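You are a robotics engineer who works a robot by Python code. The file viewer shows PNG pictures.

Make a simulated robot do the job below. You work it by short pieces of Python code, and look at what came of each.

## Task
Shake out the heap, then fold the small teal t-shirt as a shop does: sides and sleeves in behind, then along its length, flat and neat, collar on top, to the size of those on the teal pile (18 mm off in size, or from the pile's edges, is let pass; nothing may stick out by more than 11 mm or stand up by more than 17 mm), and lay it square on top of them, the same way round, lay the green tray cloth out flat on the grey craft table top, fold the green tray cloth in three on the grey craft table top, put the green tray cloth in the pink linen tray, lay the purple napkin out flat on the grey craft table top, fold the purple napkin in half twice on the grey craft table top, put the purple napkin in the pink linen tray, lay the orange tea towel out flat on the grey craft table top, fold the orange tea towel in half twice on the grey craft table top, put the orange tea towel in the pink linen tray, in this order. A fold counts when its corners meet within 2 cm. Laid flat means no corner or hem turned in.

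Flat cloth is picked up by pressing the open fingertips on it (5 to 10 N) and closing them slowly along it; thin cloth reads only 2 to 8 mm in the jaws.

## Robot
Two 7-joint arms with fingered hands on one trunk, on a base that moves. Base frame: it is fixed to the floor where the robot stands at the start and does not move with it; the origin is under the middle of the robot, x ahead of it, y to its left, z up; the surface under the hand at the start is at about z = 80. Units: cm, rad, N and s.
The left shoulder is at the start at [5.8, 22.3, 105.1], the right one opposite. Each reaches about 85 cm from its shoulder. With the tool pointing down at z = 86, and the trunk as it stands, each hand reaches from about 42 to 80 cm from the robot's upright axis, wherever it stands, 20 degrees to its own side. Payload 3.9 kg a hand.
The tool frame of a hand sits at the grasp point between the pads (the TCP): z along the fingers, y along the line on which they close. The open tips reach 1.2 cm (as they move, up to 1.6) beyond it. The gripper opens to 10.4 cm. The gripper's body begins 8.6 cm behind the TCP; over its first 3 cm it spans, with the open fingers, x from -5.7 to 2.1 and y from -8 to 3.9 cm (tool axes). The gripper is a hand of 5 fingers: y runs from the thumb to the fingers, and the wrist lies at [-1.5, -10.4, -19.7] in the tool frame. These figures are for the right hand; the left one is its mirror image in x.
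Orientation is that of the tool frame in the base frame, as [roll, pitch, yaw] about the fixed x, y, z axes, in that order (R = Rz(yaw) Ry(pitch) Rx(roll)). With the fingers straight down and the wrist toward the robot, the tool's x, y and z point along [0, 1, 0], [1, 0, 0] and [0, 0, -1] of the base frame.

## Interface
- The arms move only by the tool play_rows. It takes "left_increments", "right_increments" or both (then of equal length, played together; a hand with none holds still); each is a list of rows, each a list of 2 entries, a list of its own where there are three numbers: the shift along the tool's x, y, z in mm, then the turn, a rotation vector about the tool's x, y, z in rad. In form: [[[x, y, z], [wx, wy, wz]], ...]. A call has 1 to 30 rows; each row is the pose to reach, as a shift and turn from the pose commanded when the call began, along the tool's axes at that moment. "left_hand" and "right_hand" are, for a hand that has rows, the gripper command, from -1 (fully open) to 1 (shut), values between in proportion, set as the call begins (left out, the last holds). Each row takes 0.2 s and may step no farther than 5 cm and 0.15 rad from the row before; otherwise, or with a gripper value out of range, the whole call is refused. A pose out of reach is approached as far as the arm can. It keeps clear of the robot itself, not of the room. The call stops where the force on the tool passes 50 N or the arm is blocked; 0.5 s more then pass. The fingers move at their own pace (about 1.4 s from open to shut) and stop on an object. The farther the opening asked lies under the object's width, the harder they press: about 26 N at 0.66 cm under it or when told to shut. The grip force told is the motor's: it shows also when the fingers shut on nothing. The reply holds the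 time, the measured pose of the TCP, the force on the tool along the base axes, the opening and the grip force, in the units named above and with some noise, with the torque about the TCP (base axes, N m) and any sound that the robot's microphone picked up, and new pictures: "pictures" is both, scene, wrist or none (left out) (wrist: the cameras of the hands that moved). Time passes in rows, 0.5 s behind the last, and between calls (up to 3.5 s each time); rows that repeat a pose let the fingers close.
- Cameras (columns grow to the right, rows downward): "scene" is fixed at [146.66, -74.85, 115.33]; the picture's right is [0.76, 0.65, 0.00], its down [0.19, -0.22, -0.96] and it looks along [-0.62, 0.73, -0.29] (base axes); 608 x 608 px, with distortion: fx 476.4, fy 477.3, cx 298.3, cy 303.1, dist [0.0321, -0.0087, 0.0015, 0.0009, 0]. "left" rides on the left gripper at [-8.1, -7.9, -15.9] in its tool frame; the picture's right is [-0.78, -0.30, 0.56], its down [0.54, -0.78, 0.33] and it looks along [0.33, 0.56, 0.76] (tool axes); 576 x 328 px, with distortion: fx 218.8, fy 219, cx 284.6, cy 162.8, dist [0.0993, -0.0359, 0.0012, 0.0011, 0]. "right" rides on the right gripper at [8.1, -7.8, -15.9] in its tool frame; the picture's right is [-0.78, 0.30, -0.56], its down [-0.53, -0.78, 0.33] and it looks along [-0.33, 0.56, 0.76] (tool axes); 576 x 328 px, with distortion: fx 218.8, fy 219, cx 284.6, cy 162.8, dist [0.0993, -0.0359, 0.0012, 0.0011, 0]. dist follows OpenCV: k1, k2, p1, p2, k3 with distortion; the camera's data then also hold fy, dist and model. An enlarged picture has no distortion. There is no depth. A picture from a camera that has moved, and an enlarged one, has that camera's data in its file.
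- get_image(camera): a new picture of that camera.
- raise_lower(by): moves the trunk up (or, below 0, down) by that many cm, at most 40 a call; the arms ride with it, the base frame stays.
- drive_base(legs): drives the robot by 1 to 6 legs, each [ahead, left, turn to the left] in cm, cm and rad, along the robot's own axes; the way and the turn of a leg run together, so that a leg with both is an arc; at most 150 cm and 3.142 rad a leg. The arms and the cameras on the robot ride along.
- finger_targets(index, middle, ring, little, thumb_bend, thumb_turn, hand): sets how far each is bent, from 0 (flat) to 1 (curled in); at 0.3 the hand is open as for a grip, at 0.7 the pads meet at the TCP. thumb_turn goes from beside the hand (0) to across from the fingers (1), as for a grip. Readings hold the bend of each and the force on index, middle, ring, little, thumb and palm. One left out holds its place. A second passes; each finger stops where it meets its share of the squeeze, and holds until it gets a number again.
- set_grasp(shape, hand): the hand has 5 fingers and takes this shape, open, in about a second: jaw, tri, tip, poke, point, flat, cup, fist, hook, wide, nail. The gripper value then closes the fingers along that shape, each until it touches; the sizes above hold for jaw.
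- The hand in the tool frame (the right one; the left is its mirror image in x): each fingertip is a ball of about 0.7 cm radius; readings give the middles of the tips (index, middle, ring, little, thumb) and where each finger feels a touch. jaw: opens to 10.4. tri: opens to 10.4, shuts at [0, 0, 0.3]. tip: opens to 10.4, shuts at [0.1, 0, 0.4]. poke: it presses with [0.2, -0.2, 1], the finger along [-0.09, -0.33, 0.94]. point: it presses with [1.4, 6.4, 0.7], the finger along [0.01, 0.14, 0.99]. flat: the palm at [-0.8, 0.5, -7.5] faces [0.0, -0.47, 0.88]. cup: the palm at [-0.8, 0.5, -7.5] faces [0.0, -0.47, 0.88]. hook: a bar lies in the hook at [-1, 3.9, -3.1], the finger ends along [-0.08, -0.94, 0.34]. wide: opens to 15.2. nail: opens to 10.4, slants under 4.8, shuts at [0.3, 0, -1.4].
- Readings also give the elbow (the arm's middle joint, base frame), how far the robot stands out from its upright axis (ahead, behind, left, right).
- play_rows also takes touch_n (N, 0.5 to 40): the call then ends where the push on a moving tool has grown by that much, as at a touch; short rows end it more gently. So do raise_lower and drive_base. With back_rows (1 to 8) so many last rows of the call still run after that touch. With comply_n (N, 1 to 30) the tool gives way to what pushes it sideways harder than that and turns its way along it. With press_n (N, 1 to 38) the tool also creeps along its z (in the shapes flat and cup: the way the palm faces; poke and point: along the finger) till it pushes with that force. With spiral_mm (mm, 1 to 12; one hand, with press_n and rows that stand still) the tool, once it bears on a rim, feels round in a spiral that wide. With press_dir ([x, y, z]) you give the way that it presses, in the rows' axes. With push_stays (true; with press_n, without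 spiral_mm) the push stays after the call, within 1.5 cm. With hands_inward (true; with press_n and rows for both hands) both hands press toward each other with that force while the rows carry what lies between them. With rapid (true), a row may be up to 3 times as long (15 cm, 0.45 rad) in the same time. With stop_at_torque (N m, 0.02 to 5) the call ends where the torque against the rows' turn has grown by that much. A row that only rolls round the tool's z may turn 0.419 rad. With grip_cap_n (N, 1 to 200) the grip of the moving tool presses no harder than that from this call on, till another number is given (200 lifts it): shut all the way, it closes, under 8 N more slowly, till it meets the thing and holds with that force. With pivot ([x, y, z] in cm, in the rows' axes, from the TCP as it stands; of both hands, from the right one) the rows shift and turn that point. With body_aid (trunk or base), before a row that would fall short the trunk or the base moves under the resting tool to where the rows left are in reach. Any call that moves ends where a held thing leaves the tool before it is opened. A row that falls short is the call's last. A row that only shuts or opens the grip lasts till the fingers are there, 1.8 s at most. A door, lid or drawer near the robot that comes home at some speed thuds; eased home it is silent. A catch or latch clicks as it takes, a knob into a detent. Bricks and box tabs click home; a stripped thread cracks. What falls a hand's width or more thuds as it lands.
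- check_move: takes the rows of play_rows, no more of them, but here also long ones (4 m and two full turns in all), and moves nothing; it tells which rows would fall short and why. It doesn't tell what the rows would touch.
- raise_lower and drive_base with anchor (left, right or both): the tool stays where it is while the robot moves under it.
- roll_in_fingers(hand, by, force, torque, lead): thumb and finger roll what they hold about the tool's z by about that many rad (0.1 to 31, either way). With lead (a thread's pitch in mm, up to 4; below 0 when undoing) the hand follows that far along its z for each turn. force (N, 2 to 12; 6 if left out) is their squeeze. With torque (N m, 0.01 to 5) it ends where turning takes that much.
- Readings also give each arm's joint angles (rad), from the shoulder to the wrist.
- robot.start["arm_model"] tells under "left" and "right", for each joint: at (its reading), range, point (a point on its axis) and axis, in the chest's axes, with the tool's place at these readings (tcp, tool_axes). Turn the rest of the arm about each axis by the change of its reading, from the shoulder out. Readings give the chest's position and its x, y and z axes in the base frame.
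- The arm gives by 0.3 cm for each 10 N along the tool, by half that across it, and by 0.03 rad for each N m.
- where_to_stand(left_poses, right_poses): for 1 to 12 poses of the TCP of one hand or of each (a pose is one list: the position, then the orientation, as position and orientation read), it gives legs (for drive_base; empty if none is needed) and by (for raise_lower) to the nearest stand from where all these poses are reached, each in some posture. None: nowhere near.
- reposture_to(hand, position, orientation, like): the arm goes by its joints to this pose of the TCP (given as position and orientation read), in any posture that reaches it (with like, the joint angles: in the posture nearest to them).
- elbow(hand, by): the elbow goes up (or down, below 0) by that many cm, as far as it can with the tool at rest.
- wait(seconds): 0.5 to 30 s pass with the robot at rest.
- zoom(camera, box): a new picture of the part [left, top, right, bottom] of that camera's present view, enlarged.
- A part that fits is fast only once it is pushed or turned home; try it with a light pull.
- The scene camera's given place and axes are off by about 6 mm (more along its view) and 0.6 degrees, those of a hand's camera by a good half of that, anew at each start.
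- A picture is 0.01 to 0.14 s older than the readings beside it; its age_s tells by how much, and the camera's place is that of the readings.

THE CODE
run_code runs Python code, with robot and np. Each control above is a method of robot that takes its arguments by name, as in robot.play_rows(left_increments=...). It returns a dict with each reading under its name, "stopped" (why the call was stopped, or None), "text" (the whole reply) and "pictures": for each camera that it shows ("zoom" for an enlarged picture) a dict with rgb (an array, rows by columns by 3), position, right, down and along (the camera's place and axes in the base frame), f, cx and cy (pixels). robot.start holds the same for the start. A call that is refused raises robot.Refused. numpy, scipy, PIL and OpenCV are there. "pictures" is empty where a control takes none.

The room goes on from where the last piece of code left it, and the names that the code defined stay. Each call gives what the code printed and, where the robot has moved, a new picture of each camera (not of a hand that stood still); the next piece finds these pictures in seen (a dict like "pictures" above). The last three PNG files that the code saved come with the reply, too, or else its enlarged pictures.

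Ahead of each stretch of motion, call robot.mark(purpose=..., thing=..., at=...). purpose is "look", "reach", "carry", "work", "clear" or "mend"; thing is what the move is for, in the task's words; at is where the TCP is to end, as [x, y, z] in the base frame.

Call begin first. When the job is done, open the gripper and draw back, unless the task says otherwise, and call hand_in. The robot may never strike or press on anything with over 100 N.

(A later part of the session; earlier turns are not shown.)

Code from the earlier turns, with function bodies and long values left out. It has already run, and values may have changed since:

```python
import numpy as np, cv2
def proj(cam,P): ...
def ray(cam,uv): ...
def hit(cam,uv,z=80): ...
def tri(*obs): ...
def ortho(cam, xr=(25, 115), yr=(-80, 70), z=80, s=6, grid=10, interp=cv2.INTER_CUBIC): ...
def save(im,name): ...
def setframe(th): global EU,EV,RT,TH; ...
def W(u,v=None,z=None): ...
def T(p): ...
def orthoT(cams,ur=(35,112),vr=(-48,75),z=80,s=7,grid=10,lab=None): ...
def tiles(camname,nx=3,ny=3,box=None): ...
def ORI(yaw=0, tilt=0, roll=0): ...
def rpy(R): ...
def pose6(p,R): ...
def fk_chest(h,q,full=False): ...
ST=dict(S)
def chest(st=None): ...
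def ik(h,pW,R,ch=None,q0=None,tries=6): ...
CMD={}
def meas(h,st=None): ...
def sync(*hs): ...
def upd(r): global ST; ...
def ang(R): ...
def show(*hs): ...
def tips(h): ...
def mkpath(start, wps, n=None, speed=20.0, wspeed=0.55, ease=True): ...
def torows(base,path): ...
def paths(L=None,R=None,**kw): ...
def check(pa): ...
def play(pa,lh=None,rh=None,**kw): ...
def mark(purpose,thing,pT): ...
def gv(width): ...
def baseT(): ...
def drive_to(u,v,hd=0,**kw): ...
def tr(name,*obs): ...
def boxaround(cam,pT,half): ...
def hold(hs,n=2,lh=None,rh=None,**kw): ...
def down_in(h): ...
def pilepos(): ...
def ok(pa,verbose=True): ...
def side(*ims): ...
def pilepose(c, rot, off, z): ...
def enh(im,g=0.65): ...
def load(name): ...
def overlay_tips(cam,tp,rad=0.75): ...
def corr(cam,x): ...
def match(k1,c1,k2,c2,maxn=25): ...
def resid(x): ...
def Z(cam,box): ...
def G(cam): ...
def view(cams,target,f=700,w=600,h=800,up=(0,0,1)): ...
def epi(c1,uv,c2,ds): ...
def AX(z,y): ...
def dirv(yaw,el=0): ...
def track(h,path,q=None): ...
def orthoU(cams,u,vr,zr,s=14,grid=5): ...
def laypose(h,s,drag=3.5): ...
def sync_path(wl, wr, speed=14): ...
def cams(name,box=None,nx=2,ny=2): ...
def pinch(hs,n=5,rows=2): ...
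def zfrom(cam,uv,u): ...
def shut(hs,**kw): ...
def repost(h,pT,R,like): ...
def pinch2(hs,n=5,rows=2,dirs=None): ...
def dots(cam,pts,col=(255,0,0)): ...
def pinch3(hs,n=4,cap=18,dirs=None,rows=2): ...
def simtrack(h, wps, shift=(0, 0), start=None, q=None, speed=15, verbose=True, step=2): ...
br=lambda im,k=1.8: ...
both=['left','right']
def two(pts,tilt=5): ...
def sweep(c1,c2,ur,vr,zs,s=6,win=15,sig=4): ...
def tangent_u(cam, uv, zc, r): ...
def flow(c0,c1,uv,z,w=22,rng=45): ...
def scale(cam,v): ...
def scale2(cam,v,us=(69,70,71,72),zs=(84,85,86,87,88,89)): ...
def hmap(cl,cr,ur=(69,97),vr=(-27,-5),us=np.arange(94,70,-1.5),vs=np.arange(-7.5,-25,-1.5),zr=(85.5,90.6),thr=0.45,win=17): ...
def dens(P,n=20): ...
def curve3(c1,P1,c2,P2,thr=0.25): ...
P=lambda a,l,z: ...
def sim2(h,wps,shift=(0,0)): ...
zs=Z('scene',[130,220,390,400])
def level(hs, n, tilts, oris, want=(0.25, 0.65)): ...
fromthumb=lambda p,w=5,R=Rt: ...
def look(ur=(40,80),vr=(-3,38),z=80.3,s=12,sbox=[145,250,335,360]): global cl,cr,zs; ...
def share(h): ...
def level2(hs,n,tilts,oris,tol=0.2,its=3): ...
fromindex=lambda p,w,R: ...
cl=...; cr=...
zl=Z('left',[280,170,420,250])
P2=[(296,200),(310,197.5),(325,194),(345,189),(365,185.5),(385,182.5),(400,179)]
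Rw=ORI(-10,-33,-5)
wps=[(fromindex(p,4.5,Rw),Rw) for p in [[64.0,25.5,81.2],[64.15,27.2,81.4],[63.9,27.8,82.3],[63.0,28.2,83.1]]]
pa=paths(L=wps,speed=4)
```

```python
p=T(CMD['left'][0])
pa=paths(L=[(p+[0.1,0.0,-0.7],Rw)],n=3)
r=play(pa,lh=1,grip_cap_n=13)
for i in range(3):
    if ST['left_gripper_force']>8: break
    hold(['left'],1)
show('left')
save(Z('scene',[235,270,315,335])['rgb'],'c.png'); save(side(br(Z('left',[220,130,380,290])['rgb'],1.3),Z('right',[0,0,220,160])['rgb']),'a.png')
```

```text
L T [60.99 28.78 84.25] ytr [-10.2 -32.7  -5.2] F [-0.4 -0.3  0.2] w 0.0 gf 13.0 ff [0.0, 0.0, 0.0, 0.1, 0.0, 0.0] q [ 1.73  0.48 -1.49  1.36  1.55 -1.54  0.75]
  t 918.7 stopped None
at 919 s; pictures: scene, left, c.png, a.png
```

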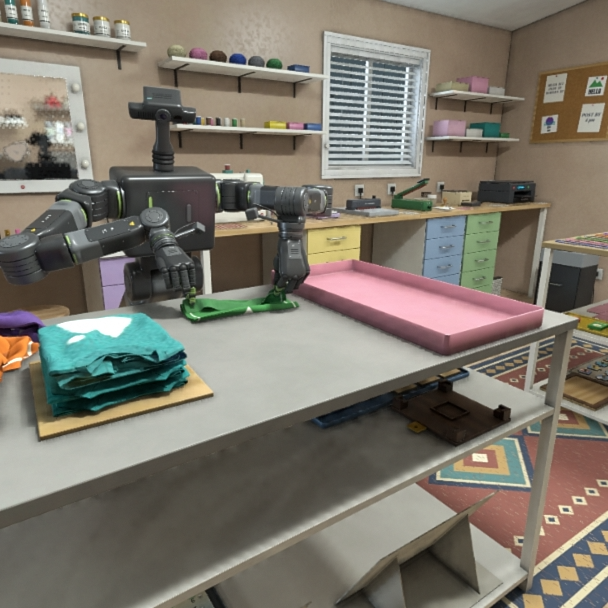

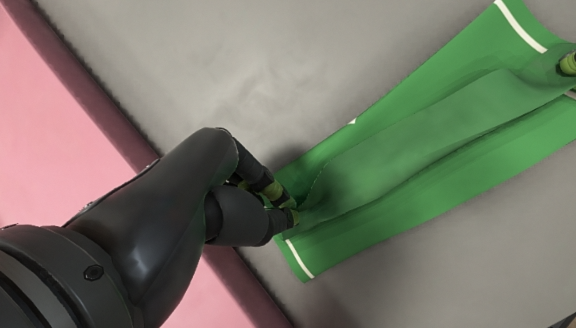

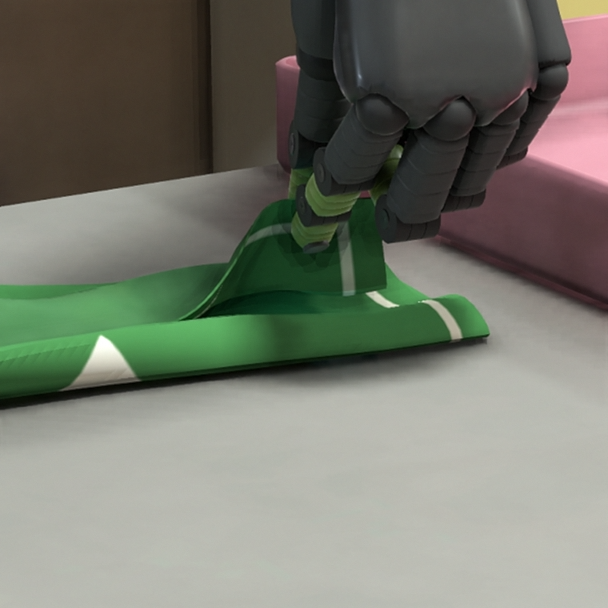

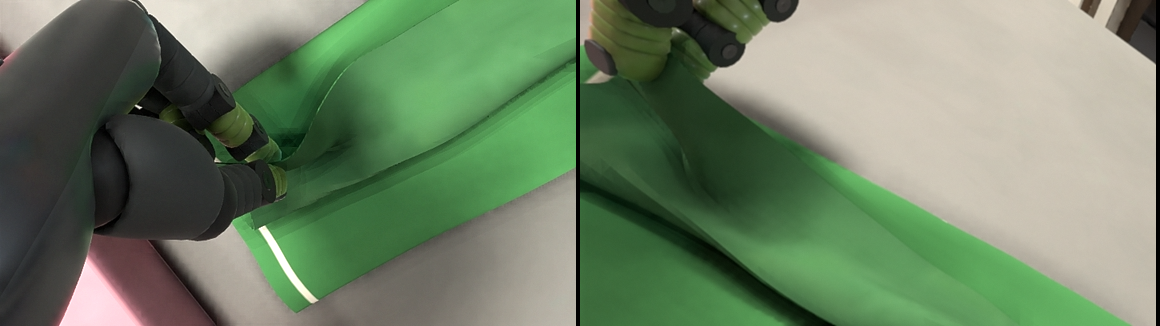

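```python
pa=paths(L=[([60.2,29.3,87.2],ORI(-8,-15,-5)),([57.3,29.8,86.2],ORI(-6,8,-5)),([55.8,29.9,83.6],ORI(-5,24,-5))],speed=7)
if ok(pa):
    mark('work','green tray cloth',[55.8,29.9,83.6]); r=play(pa); show(); look(z=81.5,ur=(46,70),s=16,sbox=[165,270,315,335])
```

```text
OK
L T [55.84 29.99 83.68] ytr [-5.  24.  -5.4] F [ 0.3 -0.2 -0.8] w 0.0 gf 12.7 ff [0.0, 0.0, 0.1, 0.0, 0.0, 0.0] q [ 1.5   0.9  -1.6   2.36  0.24 -1.31  1.57]
R T [56.58  7.81 83.85] ytr [-4.  15.   5.9] F [ 0.3  0.3 -0.6] w 0.0 gf 12.8 ff [0.0, 0.0, 0.0, 0.0, 0.1, 0.0] q [ 1.31  0.7  -1.26  2.25  0.42 -1.61  1.45]
  t 921.7 stopped None
at 922 s; pictures: scene, left, b.png, c.png, a.png
```

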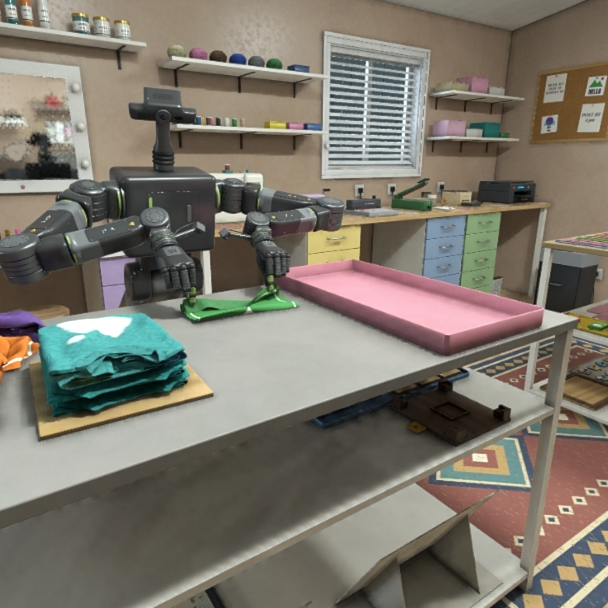

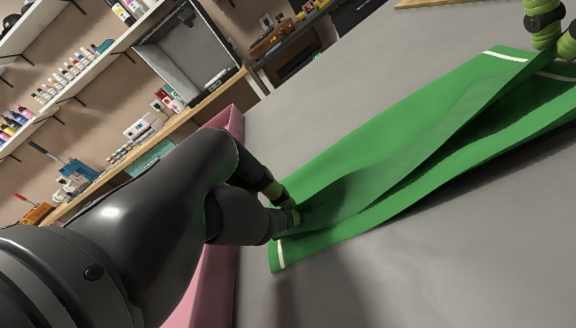

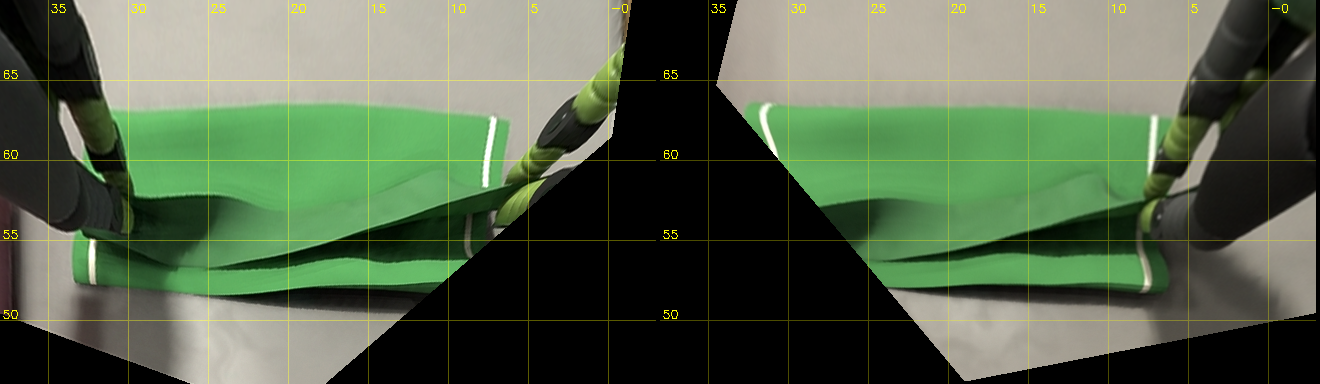

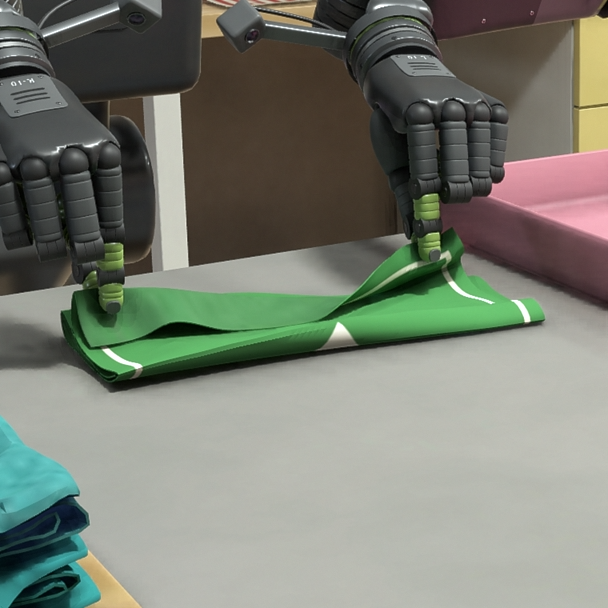

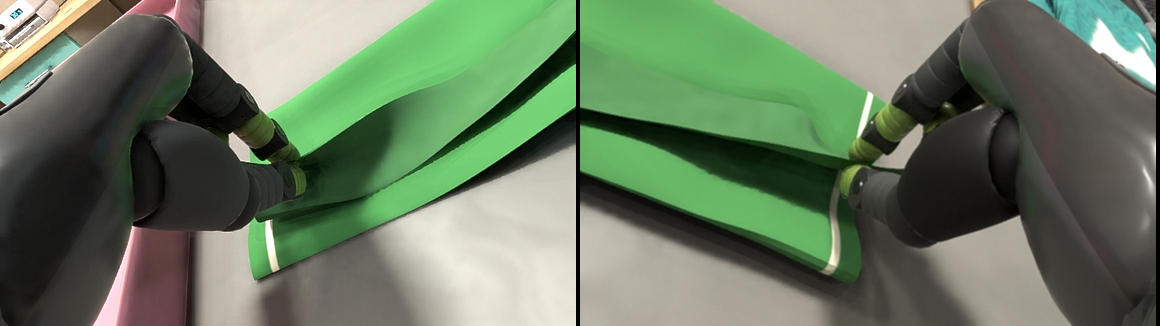

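```python
pa=paths(L=[([53.7,30.3,84.0],ORI(-4,26,-6))],R=[([56.0,7.8,84.2],ORI(-4,8,6))],speed=3)
if ok(pa):
    r=play(pa); show()
    hold(['right'],1,rh=gv(5)); look(z=81.5,ur=(46,70),s=16,sbox=[165,270,315,335])
```

```text
OK
L T [53.7  30.37 83.97] ytr [-3.9 25.9 -6.1] F [-0.2  0.3  0.1] w 0.0 gf 13.0 ff [0.0, 0.0, 0.0, 0.0, 0.0, 0.1] q [ 1.48  0.93 -1.62  2.44  0.17 -1.36  1.62]
R T [55.94  7.76 84.11] ytr [-4.   8.1  5.8] F [ 0.2 -0.4  0.2] w 0.0 gf 13.0 ff [0.1, 0.1, 0.0, 0.0, 0.0, 0.1] q [ 1.34  0.68 -1.21  2.21  0.59 -1.64  1.41]
  t 923.1 stopped None
at 925 s; pictures: scene, right, left, b.png, c.png, a.png
```

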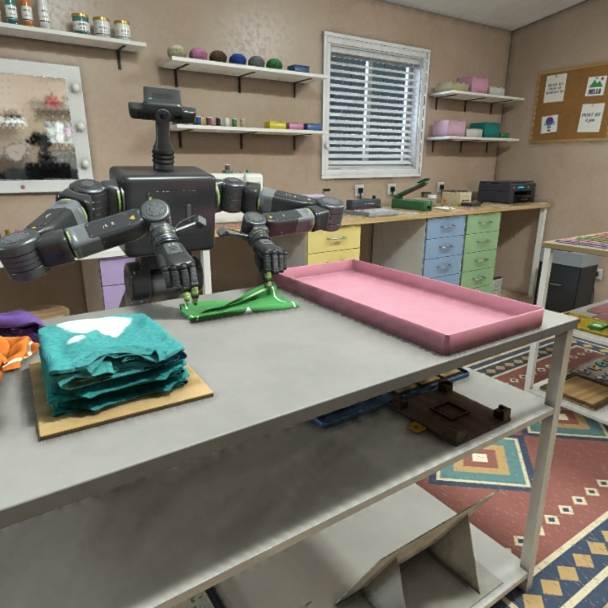

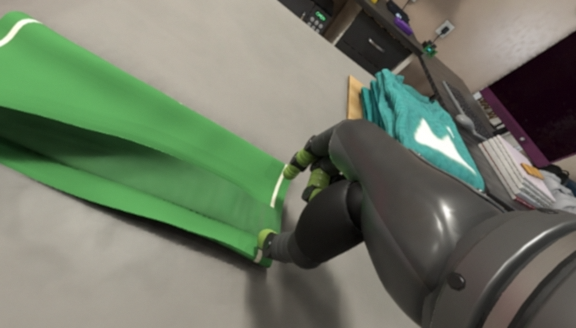

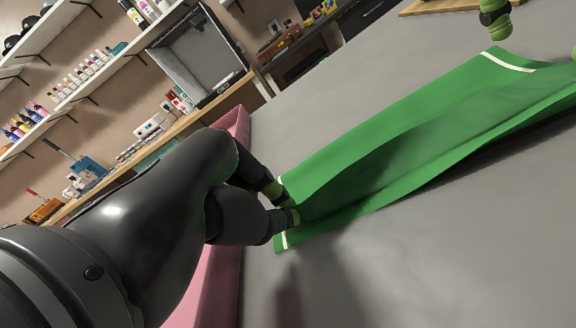

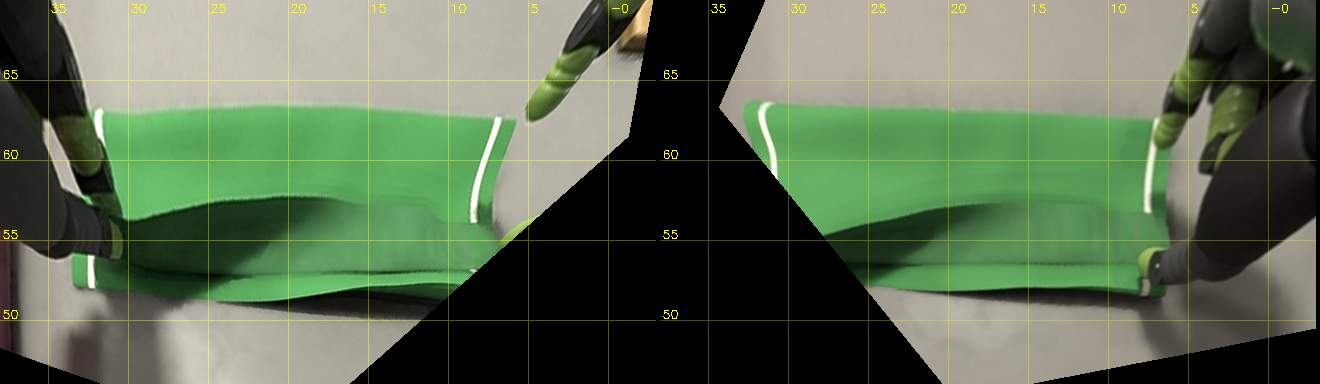

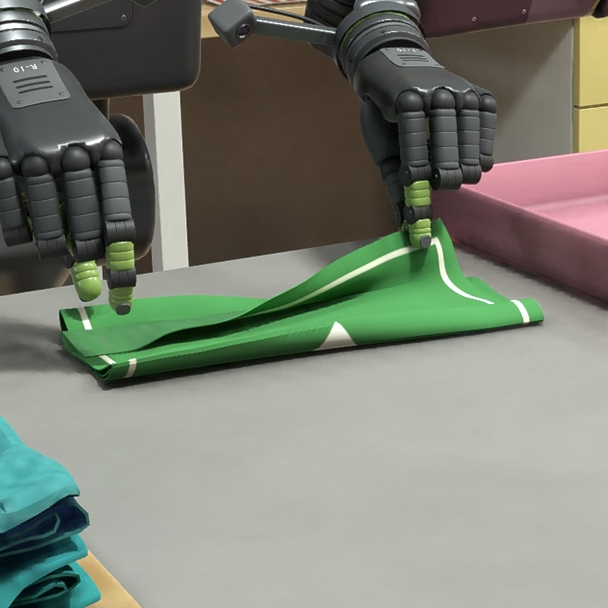

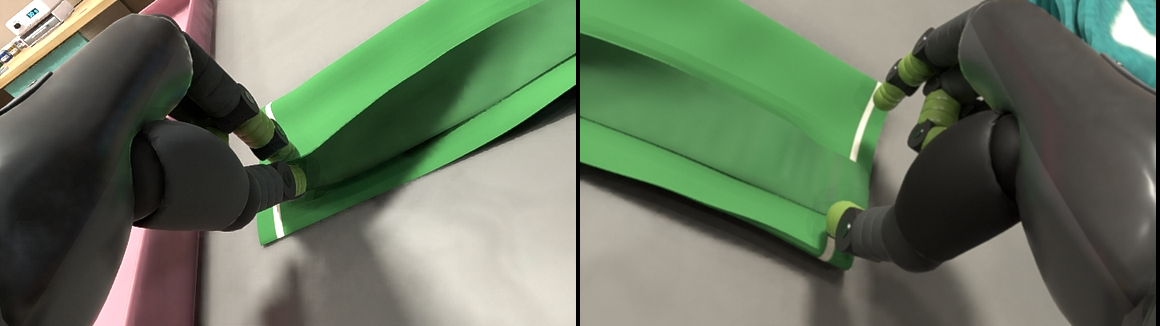

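```python
zl=Z('left',[280,40,576,260]); save(br(zl['rgb'],1.3),'a.png')
zr=Z('right',[0,70,300,280]); save(br(zr['rgb'],1.1),'b.png')
hmap(cl,cr,ur=(48,66),vr=(4,30),us=np.arange(63,50,-1.),vs=np.arange(26,5,-1.5),zr=(80,86),thr=0.4,win=13)
curve3(zs,[(400,232),(360,248),(320,272),(280,296),(240,316),(200,329),(150,343),(86,356)],cl[0],[(301,200),(315,186),(340,168),(370,148),(400,132),(430,118),(460,106),(490,93),(520,76),(535,69)],thr=0.5)
```

```text
26.0  24.5  23.0  21.5  20.0  18.5  17.0  15.5  14.0  12.5  11.0   9.5   8.0   6.5
 63.0  81.3  81.5  81.6  81.7  81.8  81.9  81.9  81.8  81.8  81.7  81.7  81.6  84.6  84.4
 62.0  81.0  81.1  81.6  81.6  81.8  81.9  81.9  81.8  81.8  81.7  81.7  81.6  81.6  84.8
 61.0  81.0  81.3  81.6  82.0  82.2  82.2  82.0  81.9  81.9  81.8  81.7  81.5  80.8  84.6
 60.0  81.2  80.4  82.8  82.7  82.8  82.8  80.6  82.7  82.6  82.4  82.2  81.4  80.6  80.4
 59.0  81.0  81.3  81.3  81.4  81.7  81.6  81.4  83.2  81.9  81.7  81.4  81.1  80.4  80.3
 58.0  81.9  82.0  82.0  82.1  82.2  82.2  81.7  81.0  81.5  81.4  81.3  80.6  80.4  80.3
 57.0  82.6  82.7  82.8  82.8  82.4  82.1  81.9  81.0  81.0  81.4  81.0  80.6  80.4  80.3
 56.0  83.4  83.4  83.2  80.9  81.3  81.7  81.7  80.6  80.9  81.1  80.9  80.7  80.5  84.4
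 55.0  83.4  83.5  83.2  80.4  81.3  80.4  80.4  80.4  80.4  80.4  80.7  80.6  80.6  85.8
 54.0  83.5  80.3  83.1  80.3  80.4  80.4  80.5  80.5  80.6  80.8  80.8  80.8  82.9  85.9
 53.0  83.8  80.0  82.9  84.2  80.3  80.4  80.8  80.7  80.7  80.7  84.0   -    82.9   -  
 52.0  84.5  80.0  80.0  80.0  80.0  83.5  81.1  81.3  81.3  81.3  81.5  81.5   -    82.0
 51.0  85.0  85.2  80.0  80.0  80.0  80.0  80.0  80.0  80.0  80.1   -     -    85.7   -  
median 81.49999999999991
(400, 232) [[53.6, 28.9, 84.0]]
(360, 248) [[54.7, 25.5, 83.7]]
(320, 272) [[56.1, 22.0, 83.0]]
(280, 296) [[57.1, 18.7, 82.2]]
(240, 316) [[57.6, 15.8, 81.5]]
(200, 329) [[57.5, 13.2, 81.0]]
(150, 343) [[57.4, 10.1, 80.7]]
(86, 356) [[57.6, 6.4, 80.4]]
at 925 s; pictures: a.png, b.png
```

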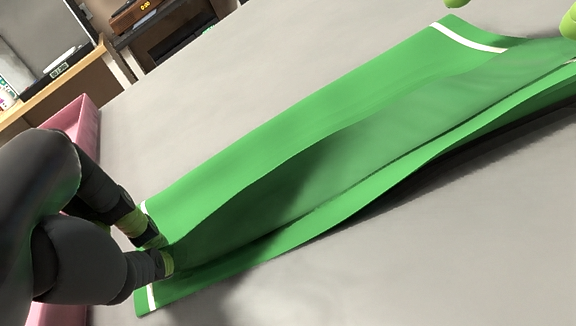

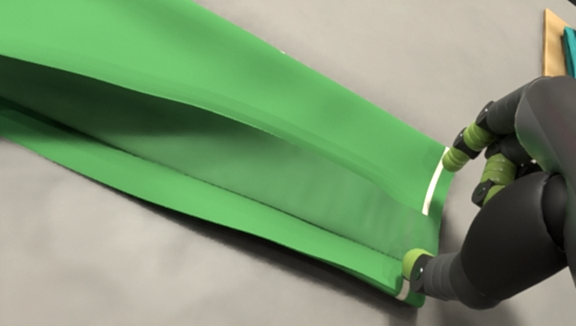

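```python
Rw=ORI(0,-23,20); Rw2=ORI(-2,-23,8)
wps=[(fromindex([59.5,13,86],5,ORI(0,-10,14)),ORI(0,-10,14)),(fromindex([58.6,21.2,83.6],5,Rw),Rw),(fromindex([57.7,21.5,82.0],5,Rw),Rw),(fromindex([55.7,21.3,81.5],5,Rw),Rw)]
pa=paths(R=wps,speed=9)
if ok(pa):
    mark('mend','green tray cloth',wps[-1][0]); r=play(pa); show(); print(tips('right')[[0,4]])
    save(Z('scene',[185,265,305,335])['rgb'],'c.png'); save(side(br(Z('left',[280,40,520,260])['rgb'],1.3),Z('right',[190,120,370,300])['rgb']),'a.png')
```

```text
OK
L T [53.88 30.44 83.99] ytr [-3.8 25.9 -6.2] F [-0.  -0.3  0.2] w 0.0 gf 13.2 ff [0.0, 0.0, 0.0, 0.0, 0.0, 0.1] q [ 1.48  0.93 -1.62  2.44  0.17 -1.36  1.62]
R T [52.7  21.1  83.08] ytr [  0.1 -23.   19.9] F [ 0.1  0.6 -0.7] w 5.07 gf 0.1 ff [0.0, 0.0, 0.0, 0.0, 0.0, 0.0] q [ 1.33  0.35 -1.09  1.83  1.06 -1.62  1.46]
  t 927.5 stopped None
[[55.5  21.27 81.51]
 [49.53 21.25 84.11]]
at 928 s; pictures: scene, right, c.png, a.png
```

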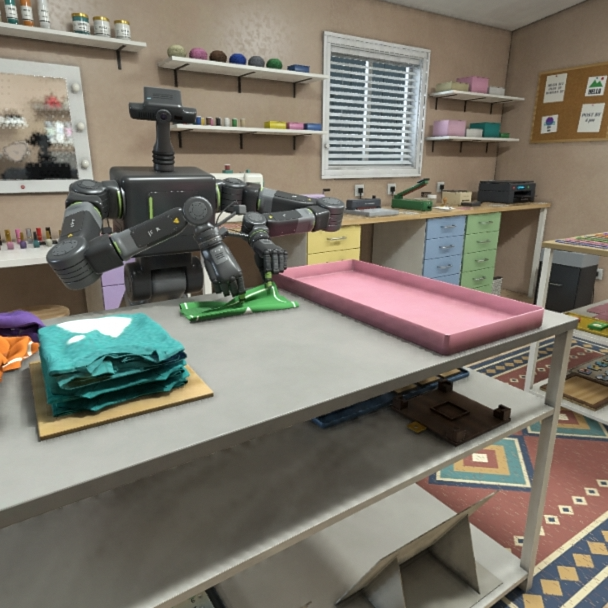

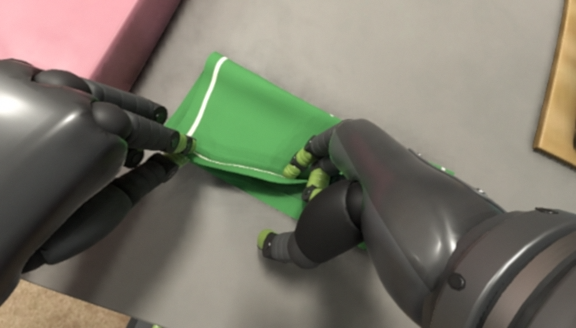

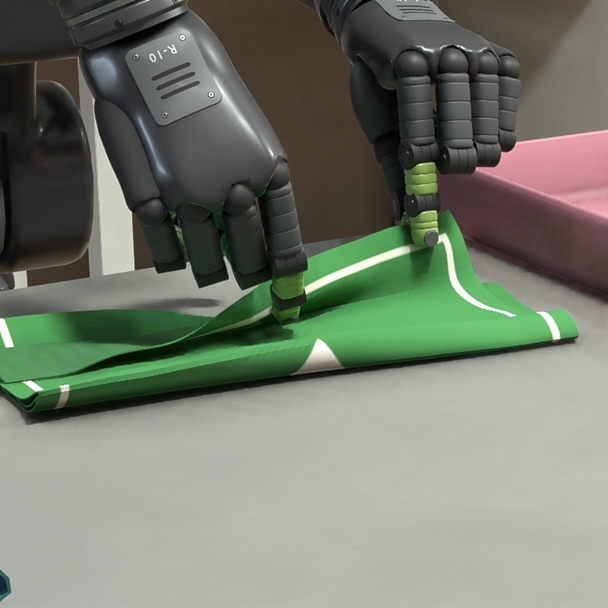

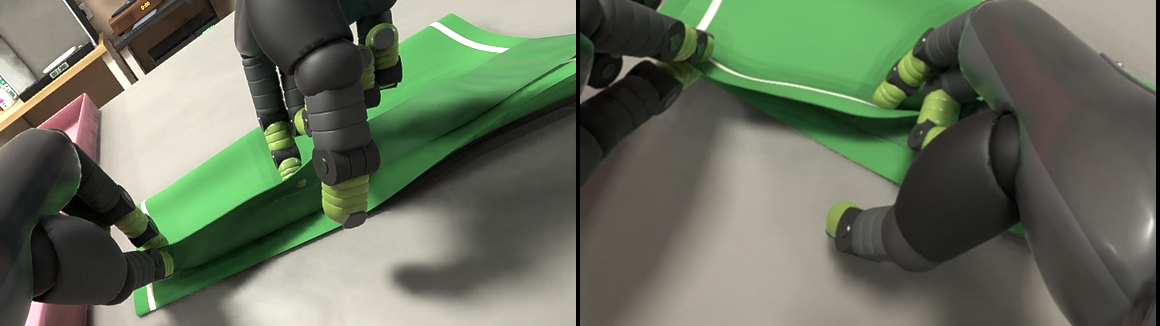

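```python
wps=[(fromindex([55.4,17,81.5],5,ORI(0,-23,15)),ORI(0,-23,15)),(fromindex([55.3,8.6,81.5],5,Rw2),Rw2)]
pa=paths(R=wps,speed=6)
if ok(pa):
    r=play(pa); show(); print(tips('right')[[0,4]])
    save(Z('scene',[165,265,305,335])['rgb'],'c.png'); save(side(br(Z('left',[330,0,576,220])['rgb'],1.3),Z('right',[190,120,370,300])['rgb']),'a.png')
```

```text
OK
L T [53.89 30.41 83.98] ytr [-3.7 25.9 -6.2] F [ 0.5 -0.3  1. ] w 0.0 gf 12.8 ff [0.0, 0.0, 0.0, 0.1, 0.1, 0.0] q [ 1.48  0.93 -1.62  2.44  0.17 -1.36  1.62]
R T [52.22  8.67 83.01] ytr [ -1.8 -23.    8. ] F [ 0.1 -0.5  0.2] w 5.07 gf 0.1 ff [0.1, 0.0, 0.0, 0.0, 0.0, 0.0] q [ 1.35  0.61 -1.07  1.94  1.15 -1.74  1.27]
  t 930.6 stopped None
[[55.01  8.67 81.41]
 [49.05  8.86 84.02]]
at 931 s; pictures: scene, right, c.png, a.png
```

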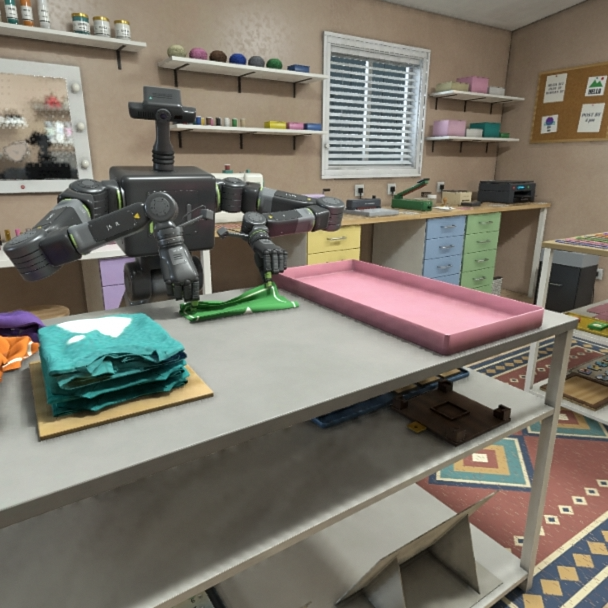

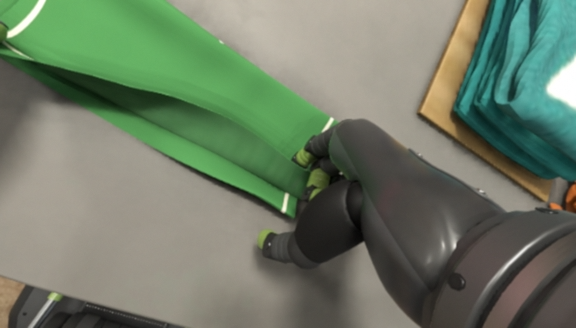

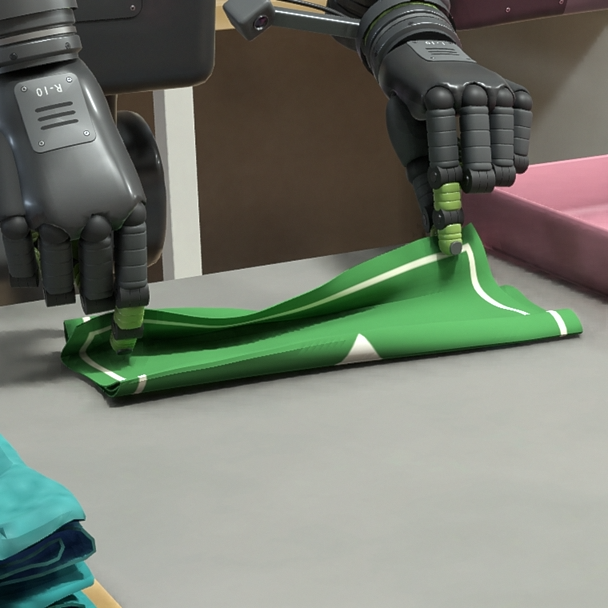

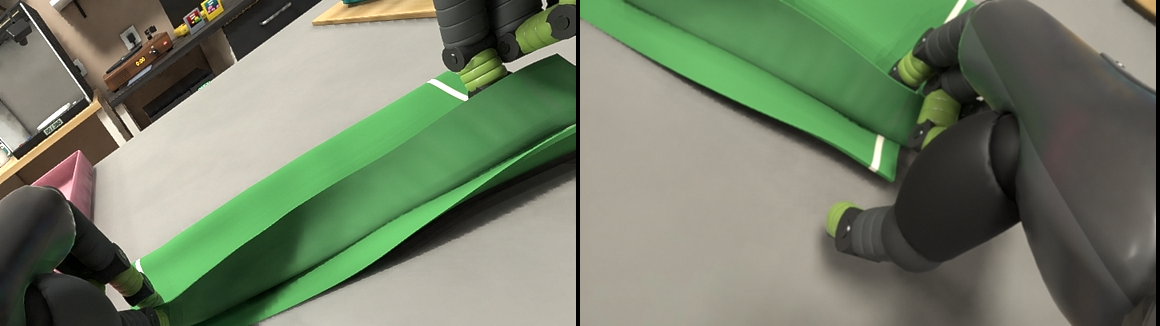

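```python
p=T(CMD['right'][0]); y=T(Rw2[:,1])
pa=paths(R=[(p+1.9*y+[0,0,0.7],Rw2)],n=3)
r=play(pa,rh=1,grip_cap_n=13)
for i in range(3):
    if ST['right_gripper_force']>8: break
    hold(['right'],1)
show('right')
pa=sync_path([([55.5,30.2,86.8],ORI(-4,18,-6)),([60,29.8,89.5],ORI(-3,8,-6)),([64.5,29.6,89.5],ORI(-3,2,-6))],[([55,8.5,86],ORI(-3,-10,6)),([59,8.2,89],ORI(-3,-2,6)),([63.5,8.0,89.2],ORI(-3,2,6))],speed=8)
if ok(pa):
    mark('work','green tray cloth',[64.5,29.6,89.5]); r=play(pa); show(); look(z=80.6,ur=(46,70),s=16,sbox=[165,250,315,335])
```

```text
R T [54.12  8.66 82.96] ytr [ -1.8 -23.    8. ] F [-0.3  0.1  0.2] w 0.0 gf 13.2 ff [0.0, 0.1, 0.0, 0.0, 0.0, 0.0] q [ 1.36  0.59 -1.08  1.88  1.15 -1.72  1.23]
  t 933.1 stopped None
OK
L T [64.6  29.67 89.26] ytr [-3.1  2.1 -5.9] F [ 0.9 -0.8 -0.7] w 0.0 gf 12.2 ff [0.1, 0.0, 0.0, 0.0, 0.1, 0.0] q [ 1.77  0.71 -1.47  1.82  1.05 -1.27  1.16]
R T [63.34  8.02 89.25] ytr [-2.9  1.9  5.7] F [-0.5  0.  -0.1] w 0.0 gf 12.9 ff [0.1, 0.0, 0.0, 0.1, 0.1, 0.0] q [ 1.49  0.58 -1.12  1.86  0.83 -1.59  1.17]
  t 936.5 stopped None
at 937 s; pictures: scene, right, left, b.png, c.png, a.png
```

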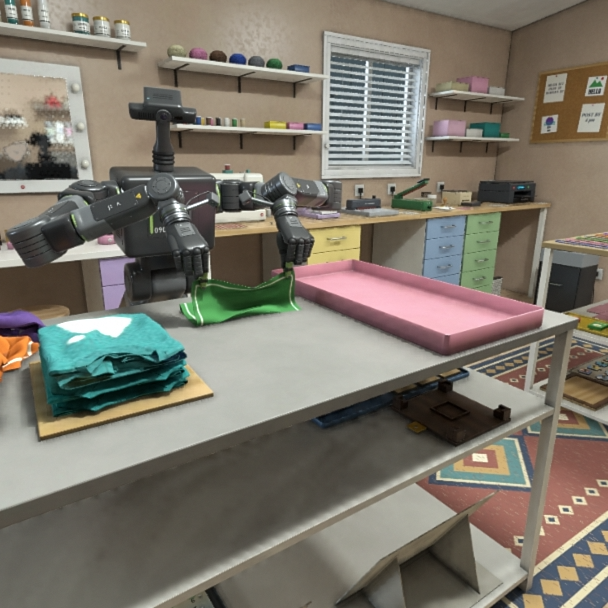

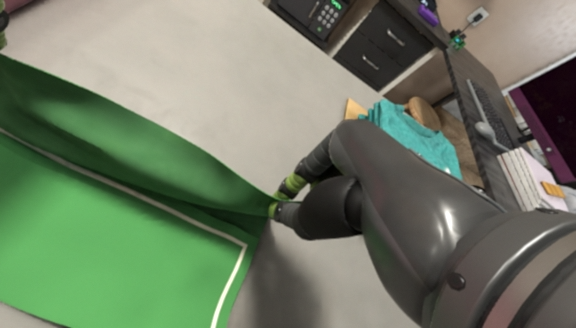

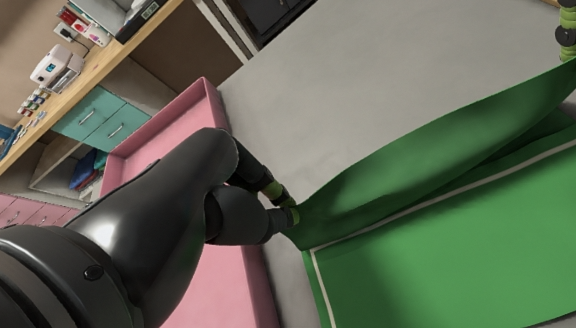

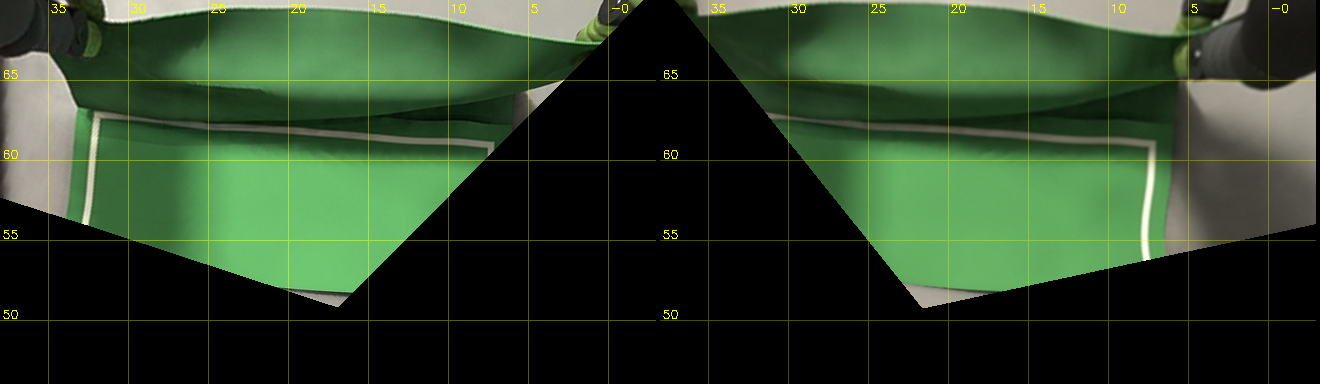

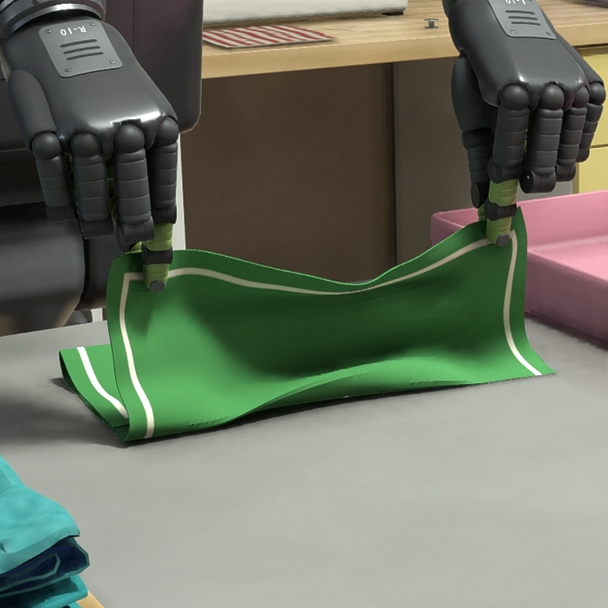

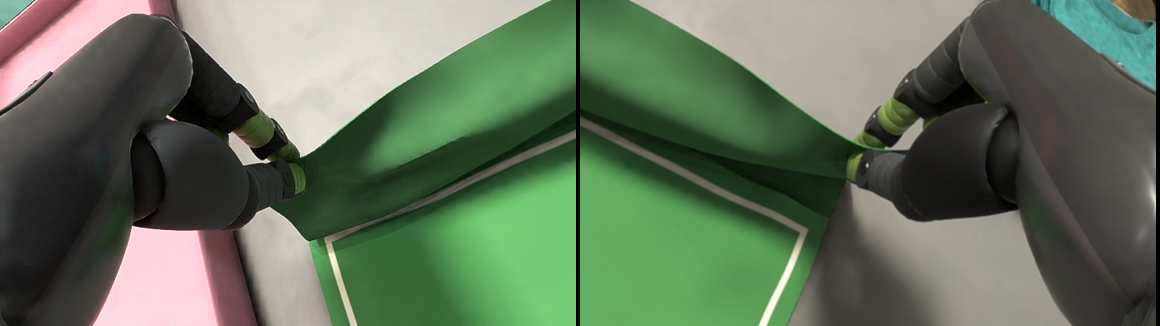

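```python
pa=sync_path([([69,30.0,88.5],ORI(-4,0,-6))],[([67.3,7.7,88.3],ORI(-4,0,6))],speed=7)
r=play(pa)
wl=[([64.5,30.3,89.3],ORI(-4,6,-6)),([59.5,30.7,87.3],ORI(-4,16,-6)),([56.6,30.9,84.6],ORI(-4,23,-6)),([55.6,31.0,83.2],ORI(-4,26,-6))]
wr=[([63,8.0,89.1],ORI(-4,6,6)),([58,8.3,87.2],ORI(-4,16,6)),([55.1,8.5,84.6],ORI(-4,23,6)),([54.1,8.6,83.2],ORI(-4,26,6))]
pa=sync_path(wl,wr,speed=8)
if ok(pa):
    mark('work','green tray cloth',wl[-1][0]); r=play(pa); show(); look(z=81,ur=(46,70),s=16,sbox=[165,260,315,335])
```

```text
OK
L T [55.61 31.04 82.93] ytr [-4.3 26.1 -5.8] F [ 1.1 -0.2  0.4] w 0.0 gf 13.3 ff [0.1, 0.0, 0.0, 0.1, 0.1, 0.0] q [ 1.46  0.94 -1.6   2.37  0.16 -1.28  1.59]
R T [54.06  8.5  83.15] ytr [-4.  25.9  5.9] F [1.2 1.  0.1] w 0.0 gf 12.7 ff [0.0, 0.1, 0.0, 0.0, 0.0, 0.0] q [ 1.24  0.69 -1.4   2.38  0.07 -1.68  1.54]
  t 940.7 stopped None
at 941 s; pictures: scene, right, left, b.png, c.png, a.png
```

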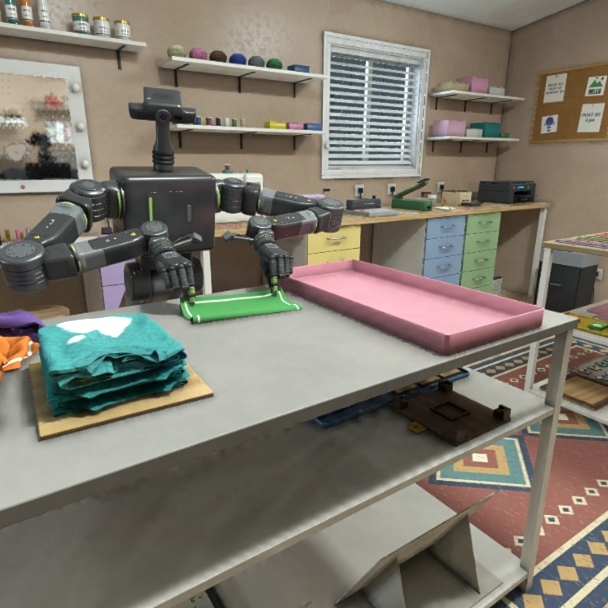

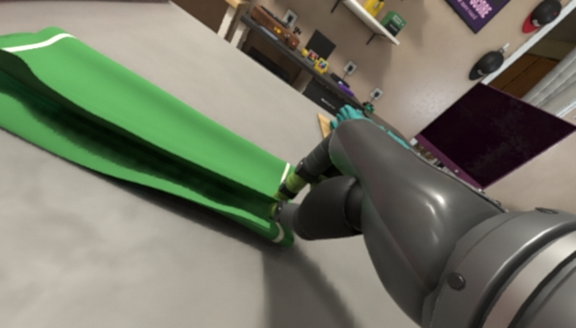

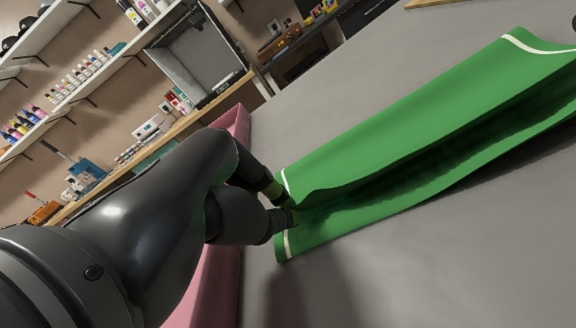

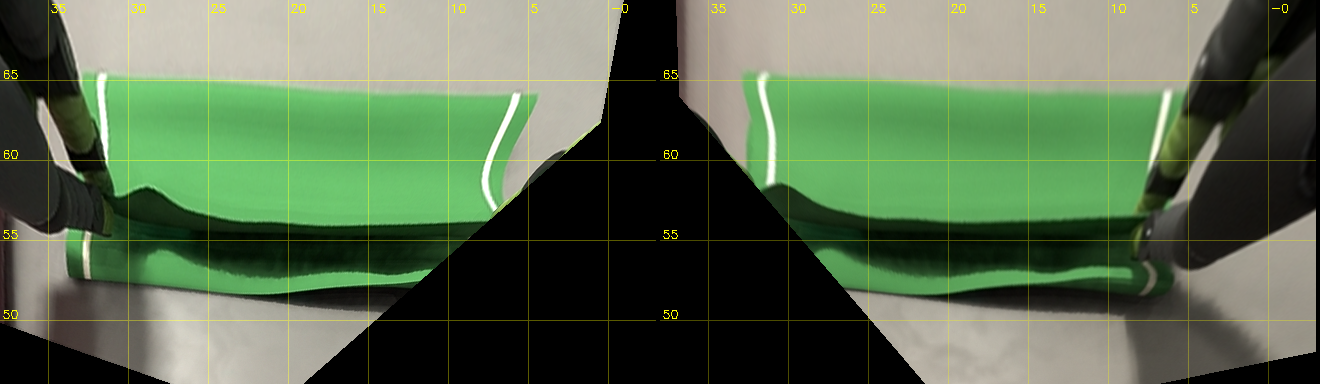

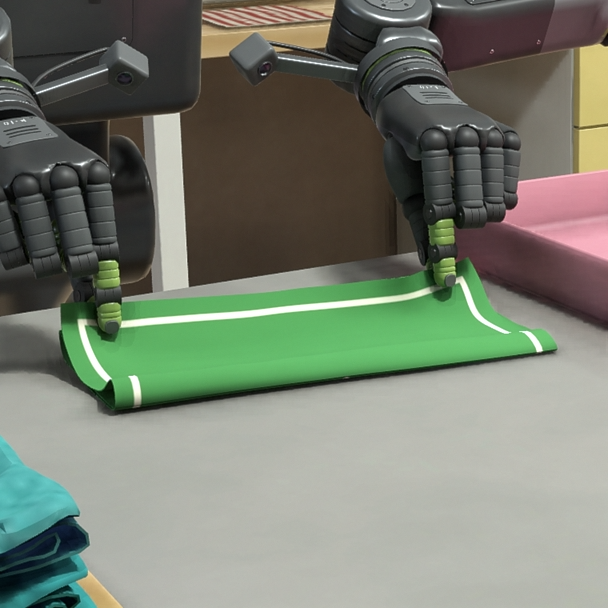

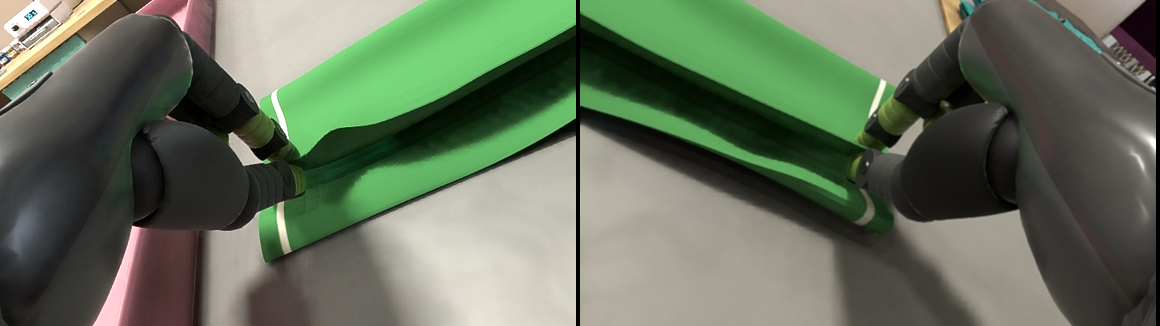

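```python
mark('clear','green tray cloth',[51,31,87])
pa={h:mkpath(CMD[h],[(T(CMD[h][0]+0.9*CMD[h][1][:,1])+[0,0,0.1],None)],n=2) for h in both}
r=play(pa,lh=gv(2.4),rh=gv(2.4))
wl=[([54.0,31.0,84.3],ORI(-4,20,-6)),([51.5,31.0,85.5],ORI(-4,12,-6)),([51.5,31,88],ORI(-4,6,-6))]
wr=[([52.5,8.6,84.6],ORI(-4,20,6)),([50,8.6,85.8],ORI(-4,12,6)),([50.5,8.6,88],ORI(-4,6,6))]
pa=sync_path(wl,wr,speed=6)
if ok(pa):
    r=play(pa); show(); look(z=81,ur=(46,70),s=16,sbox=[165,270,315,335])
```

```text
OK
L T [51.61 31.16 87.93] ytr [-3.9  6.1 -6.2] F [ 0.9  0.1 -0.2] w 2.55 gf 0.1 ff [0.1, 0.1, 0.0, 0.0, 0.0, 0.0] q [ 1.71  0.93 -1.47  2.37  0.88 -1.4   1.44]
R T [50.46  8.58 87.96] ytr [-4.   5.8  5.7] F [-0.3 -0.4 -0.6] w 2.61 gf 0.0 ff [0.0, 0.0, 0.0, 0.0, 0.0, 0.0] q [ 1.4   0.65 -1.14  2.37  0.74 -1.85  1.51]
  t 944.4 stopped None
at 944 s; pictures: scene, right, left, b.png, c.png, a.png
```

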